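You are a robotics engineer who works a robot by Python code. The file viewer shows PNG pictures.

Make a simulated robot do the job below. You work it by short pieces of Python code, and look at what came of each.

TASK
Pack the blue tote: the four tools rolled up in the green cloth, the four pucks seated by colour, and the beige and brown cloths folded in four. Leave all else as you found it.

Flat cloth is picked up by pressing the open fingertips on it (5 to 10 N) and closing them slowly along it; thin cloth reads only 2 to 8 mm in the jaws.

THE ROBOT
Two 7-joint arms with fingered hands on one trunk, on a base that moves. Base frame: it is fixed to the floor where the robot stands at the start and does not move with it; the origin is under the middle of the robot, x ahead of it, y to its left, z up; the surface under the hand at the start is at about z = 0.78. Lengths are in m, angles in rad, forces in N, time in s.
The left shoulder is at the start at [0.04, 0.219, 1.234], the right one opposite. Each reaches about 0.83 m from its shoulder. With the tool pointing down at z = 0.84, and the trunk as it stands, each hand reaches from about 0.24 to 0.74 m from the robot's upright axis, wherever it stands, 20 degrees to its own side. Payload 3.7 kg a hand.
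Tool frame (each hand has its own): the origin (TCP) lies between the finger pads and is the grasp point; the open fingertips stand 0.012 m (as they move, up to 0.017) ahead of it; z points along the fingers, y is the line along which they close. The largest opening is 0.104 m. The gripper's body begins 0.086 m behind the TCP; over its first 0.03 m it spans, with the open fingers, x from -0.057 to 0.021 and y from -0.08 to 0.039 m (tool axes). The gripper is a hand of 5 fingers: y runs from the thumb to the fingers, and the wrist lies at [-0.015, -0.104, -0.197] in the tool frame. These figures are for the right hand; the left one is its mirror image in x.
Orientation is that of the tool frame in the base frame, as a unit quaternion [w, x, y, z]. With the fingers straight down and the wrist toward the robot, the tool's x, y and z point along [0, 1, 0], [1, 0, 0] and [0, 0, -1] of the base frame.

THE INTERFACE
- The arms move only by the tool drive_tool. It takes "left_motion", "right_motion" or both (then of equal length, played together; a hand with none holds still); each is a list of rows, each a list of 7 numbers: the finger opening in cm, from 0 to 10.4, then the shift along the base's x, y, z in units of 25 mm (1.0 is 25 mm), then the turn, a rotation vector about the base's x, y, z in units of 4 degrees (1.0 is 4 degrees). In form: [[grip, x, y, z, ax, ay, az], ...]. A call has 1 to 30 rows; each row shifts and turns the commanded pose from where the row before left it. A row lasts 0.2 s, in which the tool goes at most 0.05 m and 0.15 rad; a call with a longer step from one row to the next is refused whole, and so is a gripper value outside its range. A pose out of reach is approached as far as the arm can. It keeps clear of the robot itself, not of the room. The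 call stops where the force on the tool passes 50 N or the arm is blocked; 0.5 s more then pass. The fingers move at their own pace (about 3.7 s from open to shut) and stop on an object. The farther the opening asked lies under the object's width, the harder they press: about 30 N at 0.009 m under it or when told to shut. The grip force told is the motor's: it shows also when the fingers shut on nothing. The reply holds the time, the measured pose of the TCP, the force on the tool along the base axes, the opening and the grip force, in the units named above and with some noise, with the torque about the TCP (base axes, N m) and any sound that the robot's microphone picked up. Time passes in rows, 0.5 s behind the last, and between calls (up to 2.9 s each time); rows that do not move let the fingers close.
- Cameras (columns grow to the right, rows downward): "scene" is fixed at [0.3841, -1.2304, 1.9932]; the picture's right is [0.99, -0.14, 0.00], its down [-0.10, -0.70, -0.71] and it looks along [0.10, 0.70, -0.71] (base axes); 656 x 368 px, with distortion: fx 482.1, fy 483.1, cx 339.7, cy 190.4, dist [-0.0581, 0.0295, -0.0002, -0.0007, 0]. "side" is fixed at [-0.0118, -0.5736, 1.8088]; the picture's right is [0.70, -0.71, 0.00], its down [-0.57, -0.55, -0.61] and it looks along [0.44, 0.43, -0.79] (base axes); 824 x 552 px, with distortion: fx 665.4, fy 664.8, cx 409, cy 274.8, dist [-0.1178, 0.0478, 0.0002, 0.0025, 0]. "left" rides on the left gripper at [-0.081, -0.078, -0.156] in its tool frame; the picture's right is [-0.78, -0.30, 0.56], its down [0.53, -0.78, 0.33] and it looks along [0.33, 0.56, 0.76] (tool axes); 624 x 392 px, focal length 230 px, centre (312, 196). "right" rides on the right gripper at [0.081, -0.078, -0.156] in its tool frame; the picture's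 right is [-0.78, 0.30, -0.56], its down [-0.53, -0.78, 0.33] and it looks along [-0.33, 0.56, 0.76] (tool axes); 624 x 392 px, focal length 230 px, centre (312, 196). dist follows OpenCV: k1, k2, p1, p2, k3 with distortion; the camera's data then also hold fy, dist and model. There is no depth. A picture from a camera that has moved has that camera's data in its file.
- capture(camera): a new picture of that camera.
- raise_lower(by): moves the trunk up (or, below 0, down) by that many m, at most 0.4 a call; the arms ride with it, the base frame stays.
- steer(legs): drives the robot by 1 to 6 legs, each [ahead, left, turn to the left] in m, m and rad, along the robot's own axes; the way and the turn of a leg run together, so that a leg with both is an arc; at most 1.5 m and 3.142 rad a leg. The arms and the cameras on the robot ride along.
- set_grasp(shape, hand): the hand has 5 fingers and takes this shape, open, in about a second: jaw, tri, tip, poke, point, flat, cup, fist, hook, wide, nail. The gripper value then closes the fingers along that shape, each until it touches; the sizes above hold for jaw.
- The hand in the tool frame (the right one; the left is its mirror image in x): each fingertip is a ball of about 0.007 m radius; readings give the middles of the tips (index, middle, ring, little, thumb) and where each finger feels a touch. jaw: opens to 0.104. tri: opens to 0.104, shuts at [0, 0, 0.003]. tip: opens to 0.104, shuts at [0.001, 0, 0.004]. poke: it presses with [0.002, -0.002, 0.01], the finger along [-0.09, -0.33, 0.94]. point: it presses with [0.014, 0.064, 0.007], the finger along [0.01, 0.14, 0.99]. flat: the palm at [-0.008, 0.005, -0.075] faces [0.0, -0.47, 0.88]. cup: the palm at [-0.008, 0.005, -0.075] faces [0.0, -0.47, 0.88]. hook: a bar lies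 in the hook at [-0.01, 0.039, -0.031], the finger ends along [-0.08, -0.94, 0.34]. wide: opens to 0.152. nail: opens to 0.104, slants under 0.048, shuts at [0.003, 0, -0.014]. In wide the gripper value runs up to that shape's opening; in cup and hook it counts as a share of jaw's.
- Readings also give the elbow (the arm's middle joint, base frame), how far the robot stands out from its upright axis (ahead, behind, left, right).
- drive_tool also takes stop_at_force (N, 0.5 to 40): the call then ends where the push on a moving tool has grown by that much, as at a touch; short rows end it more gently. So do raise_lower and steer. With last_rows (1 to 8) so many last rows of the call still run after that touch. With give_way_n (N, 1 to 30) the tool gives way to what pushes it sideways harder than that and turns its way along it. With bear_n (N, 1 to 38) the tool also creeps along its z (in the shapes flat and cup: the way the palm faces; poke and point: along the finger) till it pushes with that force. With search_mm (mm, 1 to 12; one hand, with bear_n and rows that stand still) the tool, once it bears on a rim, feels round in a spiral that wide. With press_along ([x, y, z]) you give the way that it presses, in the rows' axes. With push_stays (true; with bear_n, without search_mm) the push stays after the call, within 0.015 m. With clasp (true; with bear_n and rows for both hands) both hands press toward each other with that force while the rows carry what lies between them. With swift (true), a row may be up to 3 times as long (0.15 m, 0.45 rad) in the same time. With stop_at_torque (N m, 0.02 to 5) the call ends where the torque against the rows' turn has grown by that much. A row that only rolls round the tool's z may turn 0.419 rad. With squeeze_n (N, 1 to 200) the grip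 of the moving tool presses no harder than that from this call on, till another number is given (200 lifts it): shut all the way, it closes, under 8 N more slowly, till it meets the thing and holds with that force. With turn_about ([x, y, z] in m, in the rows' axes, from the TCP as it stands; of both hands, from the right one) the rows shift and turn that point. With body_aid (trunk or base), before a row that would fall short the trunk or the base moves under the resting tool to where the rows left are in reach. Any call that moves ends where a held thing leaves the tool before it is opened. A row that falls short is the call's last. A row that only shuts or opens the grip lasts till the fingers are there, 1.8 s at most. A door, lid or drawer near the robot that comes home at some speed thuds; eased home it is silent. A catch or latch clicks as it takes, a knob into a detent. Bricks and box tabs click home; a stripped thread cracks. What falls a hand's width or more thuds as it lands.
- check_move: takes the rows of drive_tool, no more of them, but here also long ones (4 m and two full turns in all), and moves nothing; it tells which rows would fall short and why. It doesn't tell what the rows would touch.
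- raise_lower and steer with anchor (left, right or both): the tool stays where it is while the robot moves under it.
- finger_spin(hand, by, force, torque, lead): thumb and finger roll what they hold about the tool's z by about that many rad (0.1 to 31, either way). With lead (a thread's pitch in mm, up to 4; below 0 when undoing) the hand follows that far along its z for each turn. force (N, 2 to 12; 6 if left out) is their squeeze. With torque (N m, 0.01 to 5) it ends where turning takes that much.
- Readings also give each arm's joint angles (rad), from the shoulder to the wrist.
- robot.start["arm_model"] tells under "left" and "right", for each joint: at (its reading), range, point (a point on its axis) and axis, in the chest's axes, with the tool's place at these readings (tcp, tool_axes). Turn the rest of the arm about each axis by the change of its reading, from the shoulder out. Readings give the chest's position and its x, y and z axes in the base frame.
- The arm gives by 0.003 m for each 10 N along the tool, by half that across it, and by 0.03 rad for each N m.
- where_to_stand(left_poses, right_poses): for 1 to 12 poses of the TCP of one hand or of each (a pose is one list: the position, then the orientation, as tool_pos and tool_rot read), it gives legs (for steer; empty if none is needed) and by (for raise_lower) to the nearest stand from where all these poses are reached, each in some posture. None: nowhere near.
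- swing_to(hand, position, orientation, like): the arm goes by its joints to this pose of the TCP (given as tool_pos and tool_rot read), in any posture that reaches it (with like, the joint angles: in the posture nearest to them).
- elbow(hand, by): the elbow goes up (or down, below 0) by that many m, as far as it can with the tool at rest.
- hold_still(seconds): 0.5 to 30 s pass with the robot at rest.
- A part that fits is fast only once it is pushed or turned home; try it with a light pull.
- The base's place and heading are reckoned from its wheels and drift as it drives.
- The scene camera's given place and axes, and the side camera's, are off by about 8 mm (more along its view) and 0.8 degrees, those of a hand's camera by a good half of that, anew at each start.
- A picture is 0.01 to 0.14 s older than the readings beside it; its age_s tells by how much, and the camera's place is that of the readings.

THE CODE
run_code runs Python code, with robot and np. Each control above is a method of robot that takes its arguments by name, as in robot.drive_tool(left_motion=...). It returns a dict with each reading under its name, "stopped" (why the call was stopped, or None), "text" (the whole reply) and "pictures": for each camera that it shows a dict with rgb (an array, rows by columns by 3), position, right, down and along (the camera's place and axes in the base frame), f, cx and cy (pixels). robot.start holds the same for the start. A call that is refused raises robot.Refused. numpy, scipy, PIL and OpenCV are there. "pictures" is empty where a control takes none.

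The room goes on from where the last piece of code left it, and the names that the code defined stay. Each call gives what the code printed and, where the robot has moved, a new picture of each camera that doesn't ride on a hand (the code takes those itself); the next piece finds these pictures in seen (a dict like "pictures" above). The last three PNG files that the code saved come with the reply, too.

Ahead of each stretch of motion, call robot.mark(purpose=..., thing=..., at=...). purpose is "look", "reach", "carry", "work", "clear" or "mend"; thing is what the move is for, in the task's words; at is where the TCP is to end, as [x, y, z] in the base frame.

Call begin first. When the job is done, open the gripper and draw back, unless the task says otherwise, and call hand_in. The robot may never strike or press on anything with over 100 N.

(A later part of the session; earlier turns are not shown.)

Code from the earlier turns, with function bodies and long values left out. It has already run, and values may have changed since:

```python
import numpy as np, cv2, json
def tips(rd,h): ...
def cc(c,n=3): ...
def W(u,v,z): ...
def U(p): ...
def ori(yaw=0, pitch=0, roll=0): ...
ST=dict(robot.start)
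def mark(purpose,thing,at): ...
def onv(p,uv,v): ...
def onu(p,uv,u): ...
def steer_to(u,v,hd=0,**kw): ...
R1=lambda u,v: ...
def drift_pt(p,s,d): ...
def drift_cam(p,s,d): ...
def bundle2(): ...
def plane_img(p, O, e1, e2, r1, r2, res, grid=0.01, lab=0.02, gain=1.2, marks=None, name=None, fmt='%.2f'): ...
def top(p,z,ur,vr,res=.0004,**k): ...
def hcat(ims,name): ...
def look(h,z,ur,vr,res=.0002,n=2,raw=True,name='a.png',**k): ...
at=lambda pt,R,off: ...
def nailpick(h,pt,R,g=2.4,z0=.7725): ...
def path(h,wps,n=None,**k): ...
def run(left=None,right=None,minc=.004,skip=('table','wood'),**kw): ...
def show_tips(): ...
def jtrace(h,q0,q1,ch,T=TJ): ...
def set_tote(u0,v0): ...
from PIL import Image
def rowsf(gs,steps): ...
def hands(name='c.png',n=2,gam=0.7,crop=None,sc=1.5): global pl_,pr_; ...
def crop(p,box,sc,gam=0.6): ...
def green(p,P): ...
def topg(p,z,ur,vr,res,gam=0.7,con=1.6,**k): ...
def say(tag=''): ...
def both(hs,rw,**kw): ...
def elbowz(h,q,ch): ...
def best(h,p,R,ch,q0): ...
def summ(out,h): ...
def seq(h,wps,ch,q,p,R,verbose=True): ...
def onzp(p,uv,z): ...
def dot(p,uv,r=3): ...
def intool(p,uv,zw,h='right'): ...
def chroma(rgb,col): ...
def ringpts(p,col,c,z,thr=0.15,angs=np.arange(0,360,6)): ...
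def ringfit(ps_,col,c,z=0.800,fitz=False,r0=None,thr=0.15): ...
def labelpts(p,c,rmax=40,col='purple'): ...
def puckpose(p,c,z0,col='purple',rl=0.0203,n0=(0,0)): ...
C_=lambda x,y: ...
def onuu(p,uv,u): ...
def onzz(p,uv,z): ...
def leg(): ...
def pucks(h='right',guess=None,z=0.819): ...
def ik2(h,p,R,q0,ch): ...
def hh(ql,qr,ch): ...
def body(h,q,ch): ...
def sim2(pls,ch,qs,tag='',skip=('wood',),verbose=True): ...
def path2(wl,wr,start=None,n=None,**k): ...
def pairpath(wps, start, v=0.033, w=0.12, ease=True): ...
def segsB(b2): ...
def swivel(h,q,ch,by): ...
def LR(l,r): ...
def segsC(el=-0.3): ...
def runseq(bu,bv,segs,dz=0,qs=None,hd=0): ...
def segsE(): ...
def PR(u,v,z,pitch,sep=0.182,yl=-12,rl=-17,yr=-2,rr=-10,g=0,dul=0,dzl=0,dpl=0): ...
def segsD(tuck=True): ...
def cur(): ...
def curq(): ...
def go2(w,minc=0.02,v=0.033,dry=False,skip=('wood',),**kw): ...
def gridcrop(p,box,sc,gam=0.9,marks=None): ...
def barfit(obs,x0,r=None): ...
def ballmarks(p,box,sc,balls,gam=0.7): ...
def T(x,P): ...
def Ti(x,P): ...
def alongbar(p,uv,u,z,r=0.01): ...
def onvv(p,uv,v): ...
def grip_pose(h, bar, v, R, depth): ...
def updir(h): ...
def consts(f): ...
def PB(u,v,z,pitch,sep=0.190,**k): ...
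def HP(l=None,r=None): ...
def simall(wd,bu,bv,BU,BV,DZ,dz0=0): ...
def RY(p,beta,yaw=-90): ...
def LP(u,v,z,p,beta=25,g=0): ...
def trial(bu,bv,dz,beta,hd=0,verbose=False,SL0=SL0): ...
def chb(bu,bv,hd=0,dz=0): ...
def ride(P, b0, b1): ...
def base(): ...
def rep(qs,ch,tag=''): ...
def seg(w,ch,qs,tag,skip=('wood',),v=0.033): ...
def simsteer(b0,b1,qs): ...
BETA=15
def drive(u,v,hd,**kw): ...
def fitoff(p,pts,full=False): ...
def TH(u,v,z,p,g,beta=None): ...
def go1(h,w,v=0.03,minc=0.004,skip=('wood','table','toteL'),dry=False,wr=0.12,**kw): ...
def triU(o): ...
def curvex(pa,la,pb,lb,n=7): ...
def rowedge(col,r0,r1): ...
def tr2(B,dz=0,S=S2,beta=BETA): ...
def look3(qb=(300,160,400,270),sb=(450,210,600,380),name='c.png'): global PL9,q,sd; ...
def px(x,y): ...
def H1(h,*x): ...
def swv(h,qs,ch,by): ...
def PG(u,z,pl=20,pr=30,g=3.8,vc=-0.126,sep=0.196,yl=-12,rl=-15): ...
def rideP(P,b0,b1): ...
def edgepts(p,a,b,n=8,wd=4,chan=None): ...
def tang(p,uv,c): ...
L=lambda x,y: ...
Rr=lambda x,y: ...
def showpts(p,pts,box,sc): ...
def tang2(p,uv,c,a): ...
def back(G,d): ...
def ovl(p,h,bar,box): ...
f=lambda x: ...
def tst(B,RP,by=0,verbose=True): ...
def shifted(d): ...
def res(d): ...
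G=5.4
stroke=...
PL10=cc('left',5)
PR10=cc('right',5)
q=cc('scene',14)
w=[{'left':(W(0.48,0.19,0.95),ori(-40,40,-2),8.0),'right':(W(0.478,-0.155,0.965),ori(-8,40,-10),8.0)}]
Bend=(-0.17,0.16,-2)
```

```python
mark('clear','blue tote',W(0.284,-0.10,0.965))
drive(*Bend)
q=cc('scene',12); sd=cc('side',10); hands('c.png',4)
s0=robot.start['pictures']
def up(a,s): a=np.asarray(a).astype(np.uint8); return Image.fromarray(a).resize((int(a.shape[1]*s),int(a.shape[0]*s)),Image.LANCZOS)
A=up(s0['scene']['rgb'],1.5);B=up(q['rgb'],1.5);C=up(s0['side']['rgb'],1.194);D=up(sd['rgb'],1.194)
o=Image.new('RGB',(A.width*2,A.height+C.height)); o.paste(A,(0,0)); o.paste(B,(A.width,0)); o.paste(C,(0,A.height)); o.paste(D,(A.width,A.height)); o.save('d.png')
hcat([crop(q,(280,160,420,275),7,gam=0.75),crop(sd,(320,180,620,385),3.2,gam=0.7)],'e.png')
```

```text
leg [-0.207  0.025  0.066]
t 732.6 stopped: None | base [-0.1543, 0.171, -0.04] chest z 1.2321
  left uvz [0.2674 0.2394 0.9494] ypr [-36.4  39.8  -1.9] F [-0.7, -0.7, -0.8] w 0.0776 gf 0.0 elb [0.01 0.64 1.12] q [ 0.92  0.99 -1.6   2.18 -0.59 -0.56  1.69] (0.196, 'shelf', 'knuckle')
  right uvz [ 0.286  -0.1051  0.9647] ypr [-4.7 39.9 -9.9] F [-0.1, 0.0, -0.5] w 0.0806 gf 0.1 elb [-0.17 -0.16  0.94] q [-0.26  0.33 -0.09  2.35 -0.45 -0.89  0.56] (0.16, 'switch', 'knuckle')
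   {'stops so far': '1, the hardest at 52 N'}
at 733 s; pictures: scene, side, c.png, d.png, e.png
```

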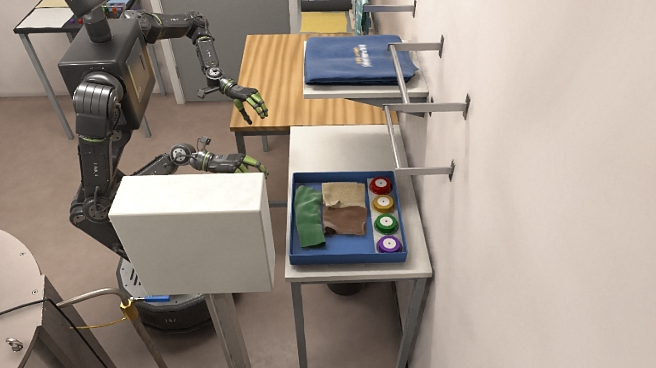

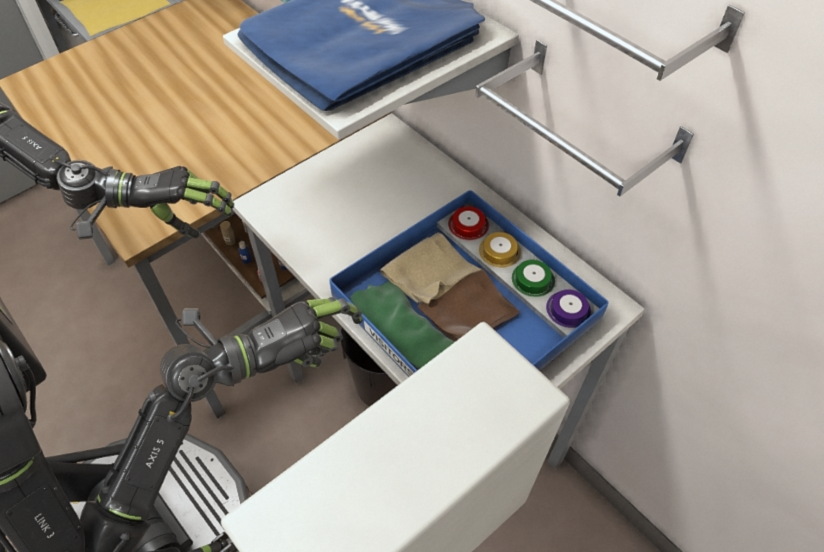

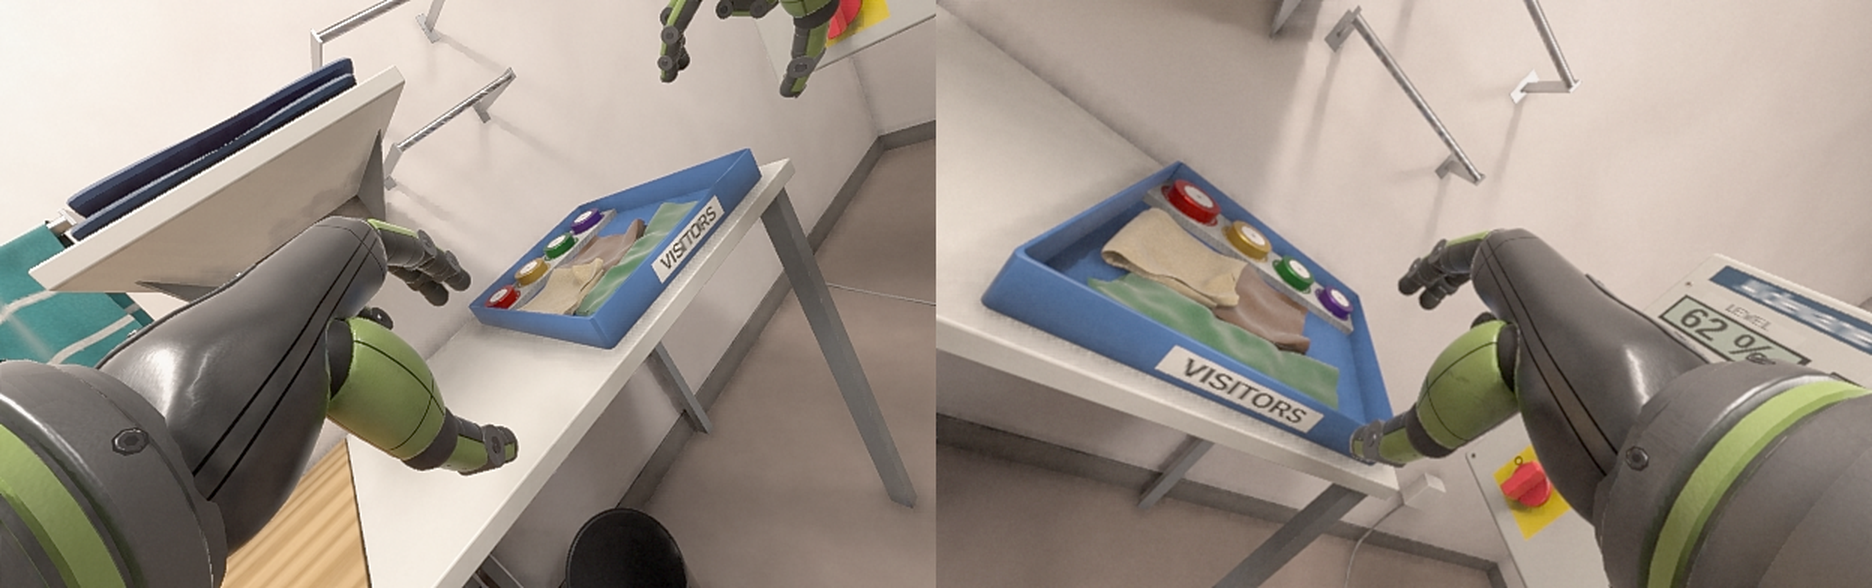

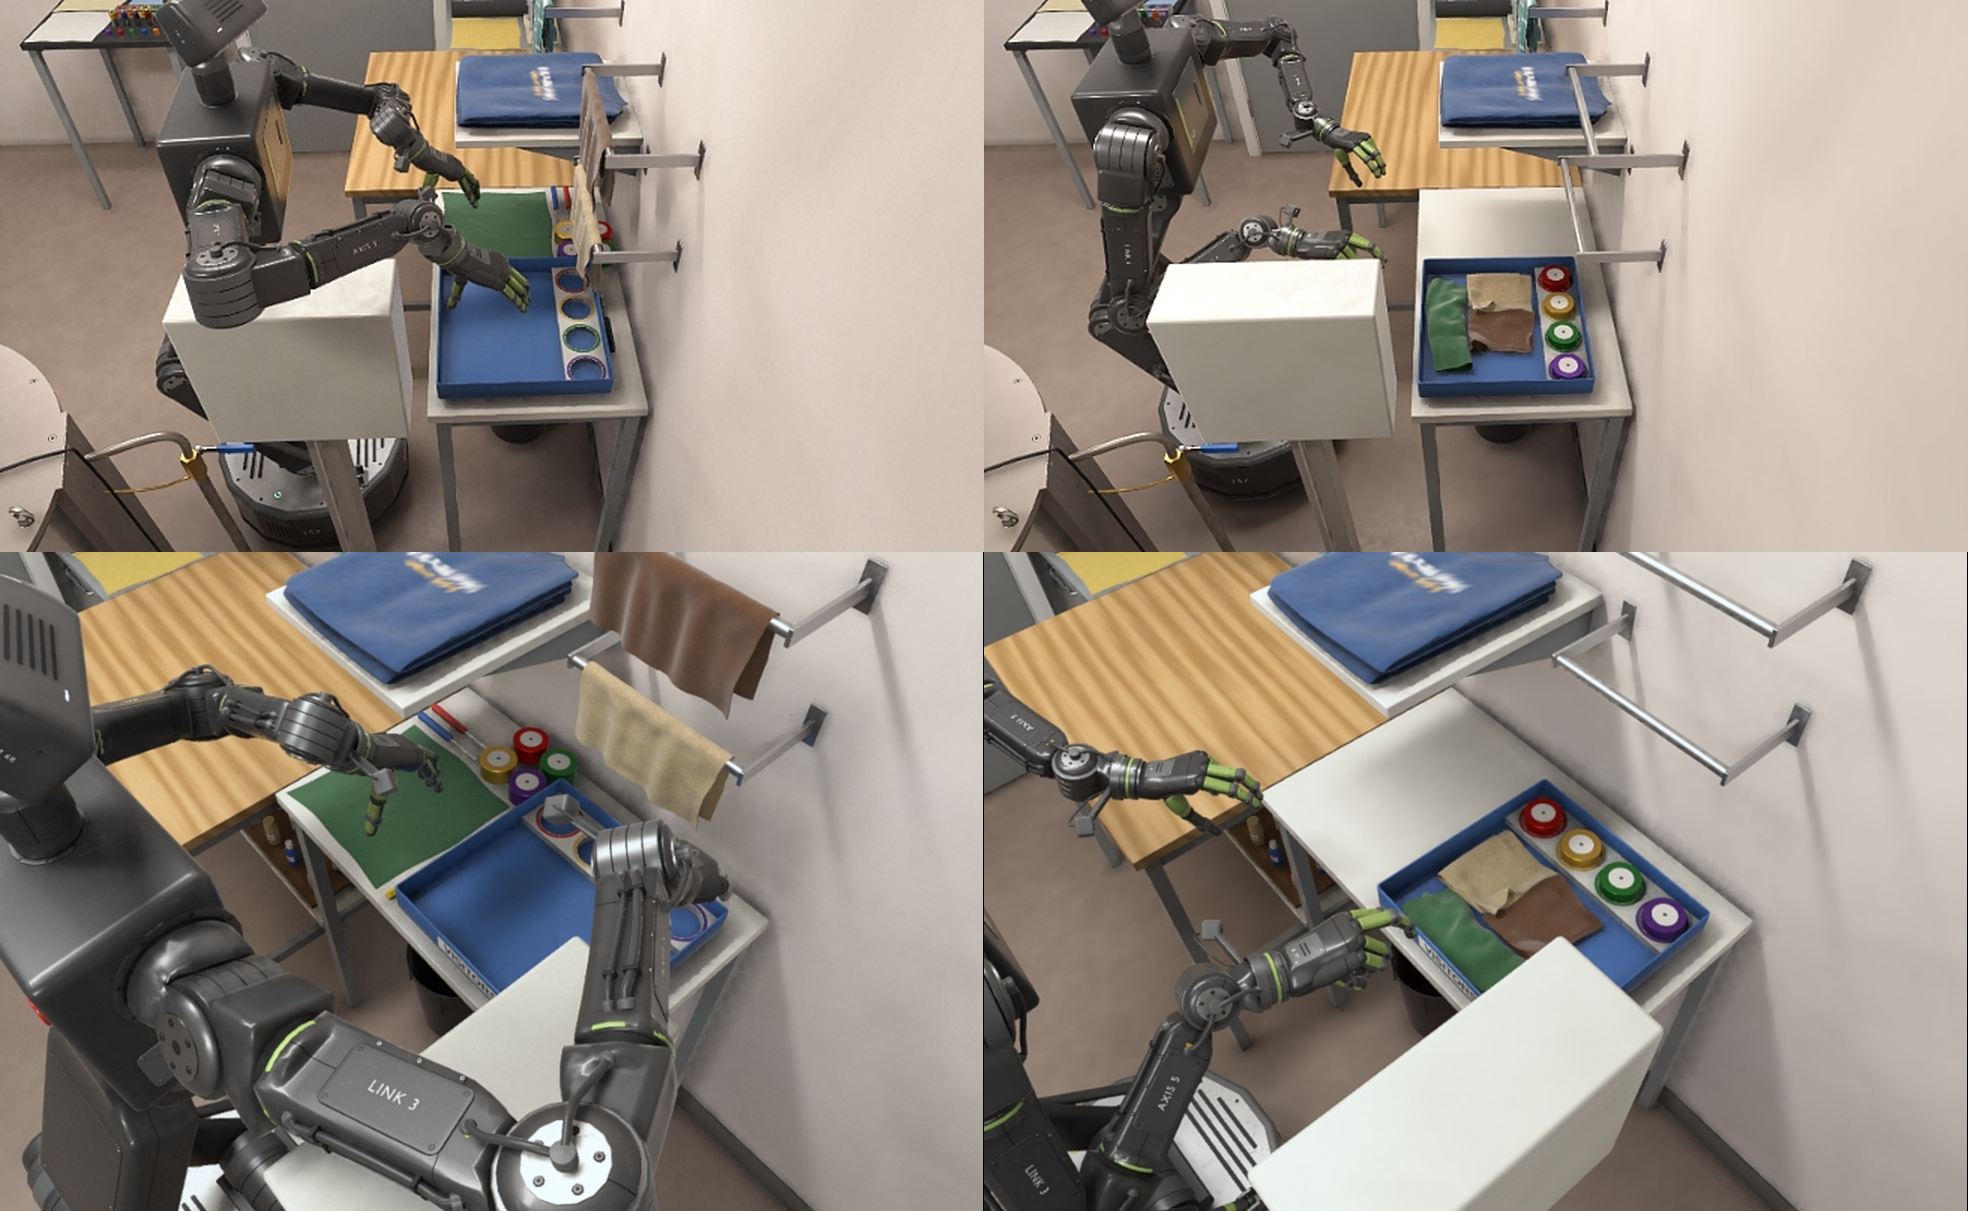

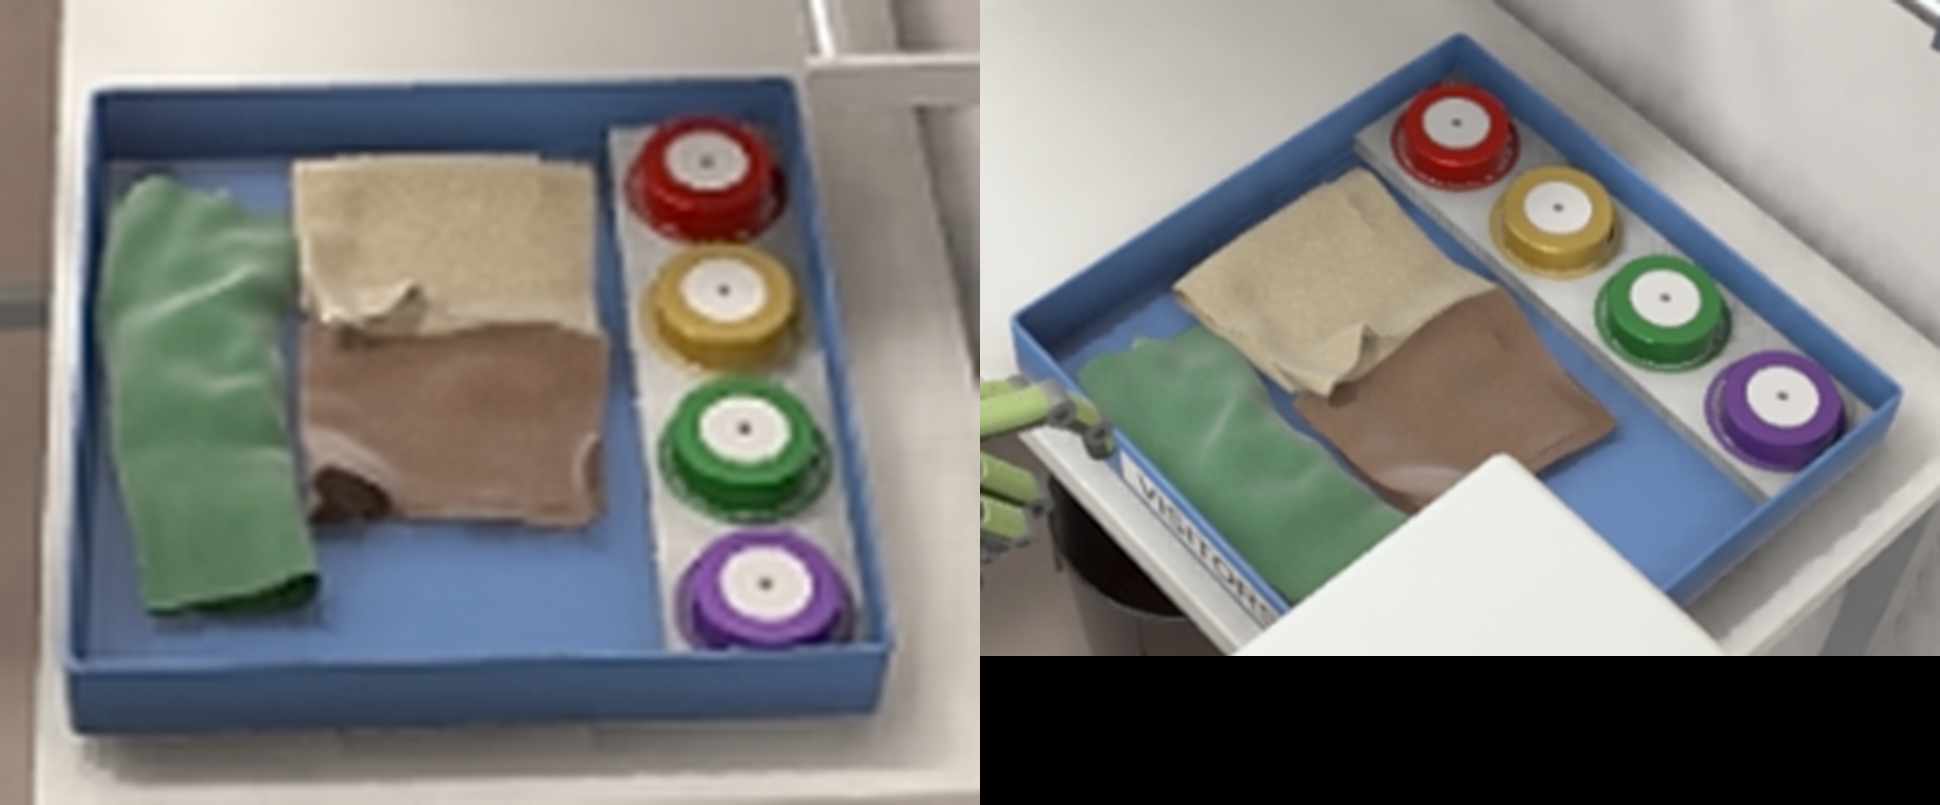

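```python
print(list(s0.keys()))
pk={'red':((280+706/7,160+161/7),(320+(1456-980)/3.2,180+122/3.2)),'yellow':((280+724/7,160+290/7),(320+(1557-980)/3.2,180+207/3.2)),'green':((280+744/7,160+428/7),(320+(1665-980)/3.2,180+297/3.2)),'purple':((280+765/7,160+584/7),(320+(1782-980)/3.2,180+395/3.2))}
for k,(a,b) in pk.items(): print(k,triU([(q,a),(sd,b)]))
ims=[]
for c,p in (('scene',q),('side',sd)):
    a=np.asarray(s0[c]['rgb']).astype(float); b=np.asarray(p['rgb']).astype(float)
    d=np.abs(a/a.mean()-b/b.mean()).mean(2)
    ims.append(Image.fromarray(np.clip(d*500,0,255).astype(np.uint8)).convert('RGB').resize((int(a.shape[1]*1.3),int(a.shape[0]*1.3))))
hcat(ims,'d.png')
ims=[up(s0[c]['rgb'],1.5) for c in ('left','right') if c in s0]
if ims: hcat(ims,'c.png')
```

```text
['scene', 'right', 'left', 'side']
red (array([0.7057, 0.0261, 0.815 ]), [0.0001, 0.0001])
yellow (array([ 0.7041, -0.0638,  0.815 ]), [0.0001, 0.0001])
green (array([ 0.7026, -0.1539,  0.8162]), [0.0001, 0.0001])
purple (array([ 0.701 , -0.246 ,  0.8164]), [0.0004, 0.0004])
at 733 s; pictures: d.png, c.png
```

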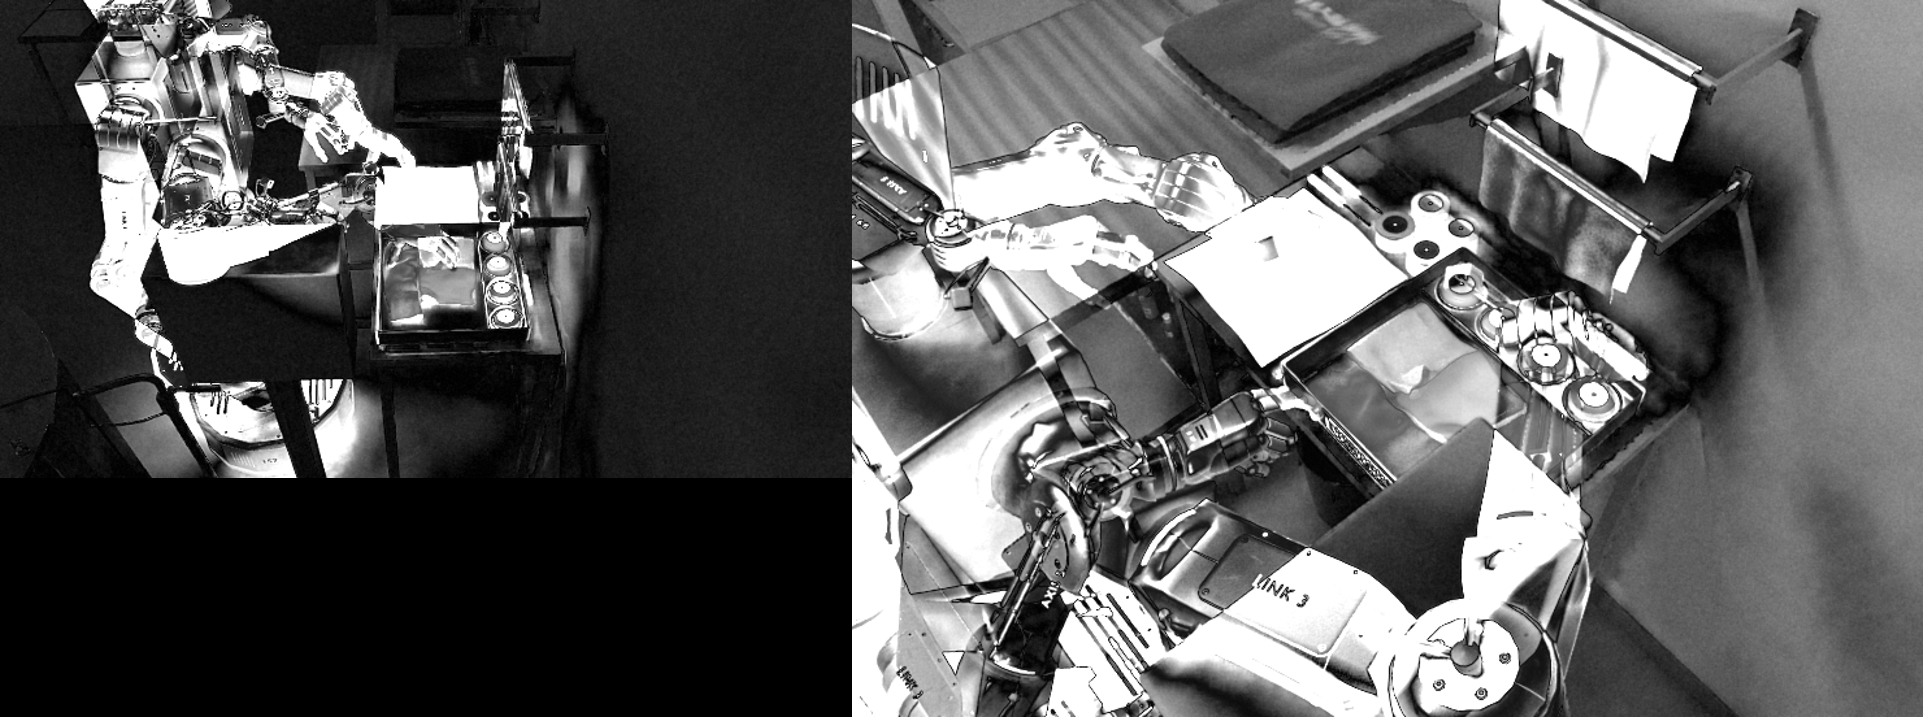

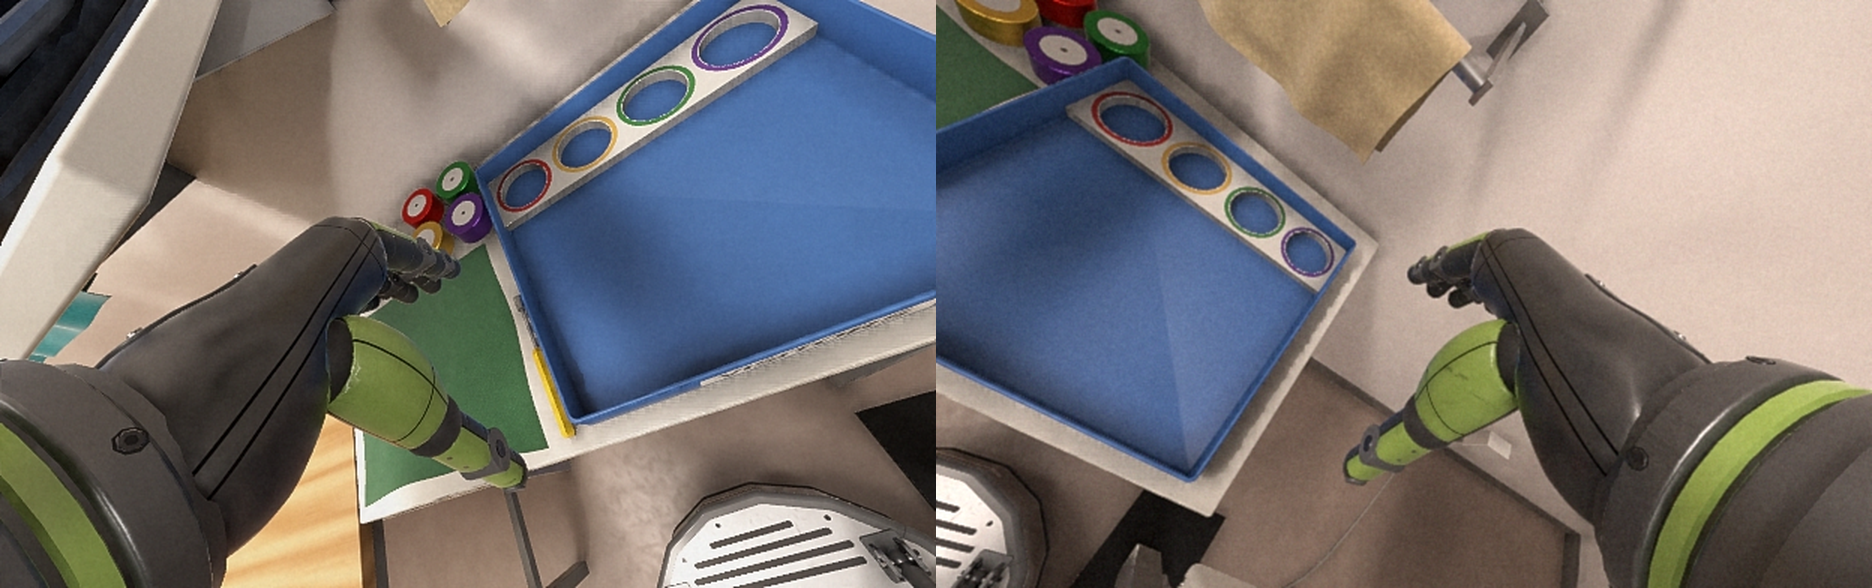

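Request:
hand_in()

```text
Handed in.
```

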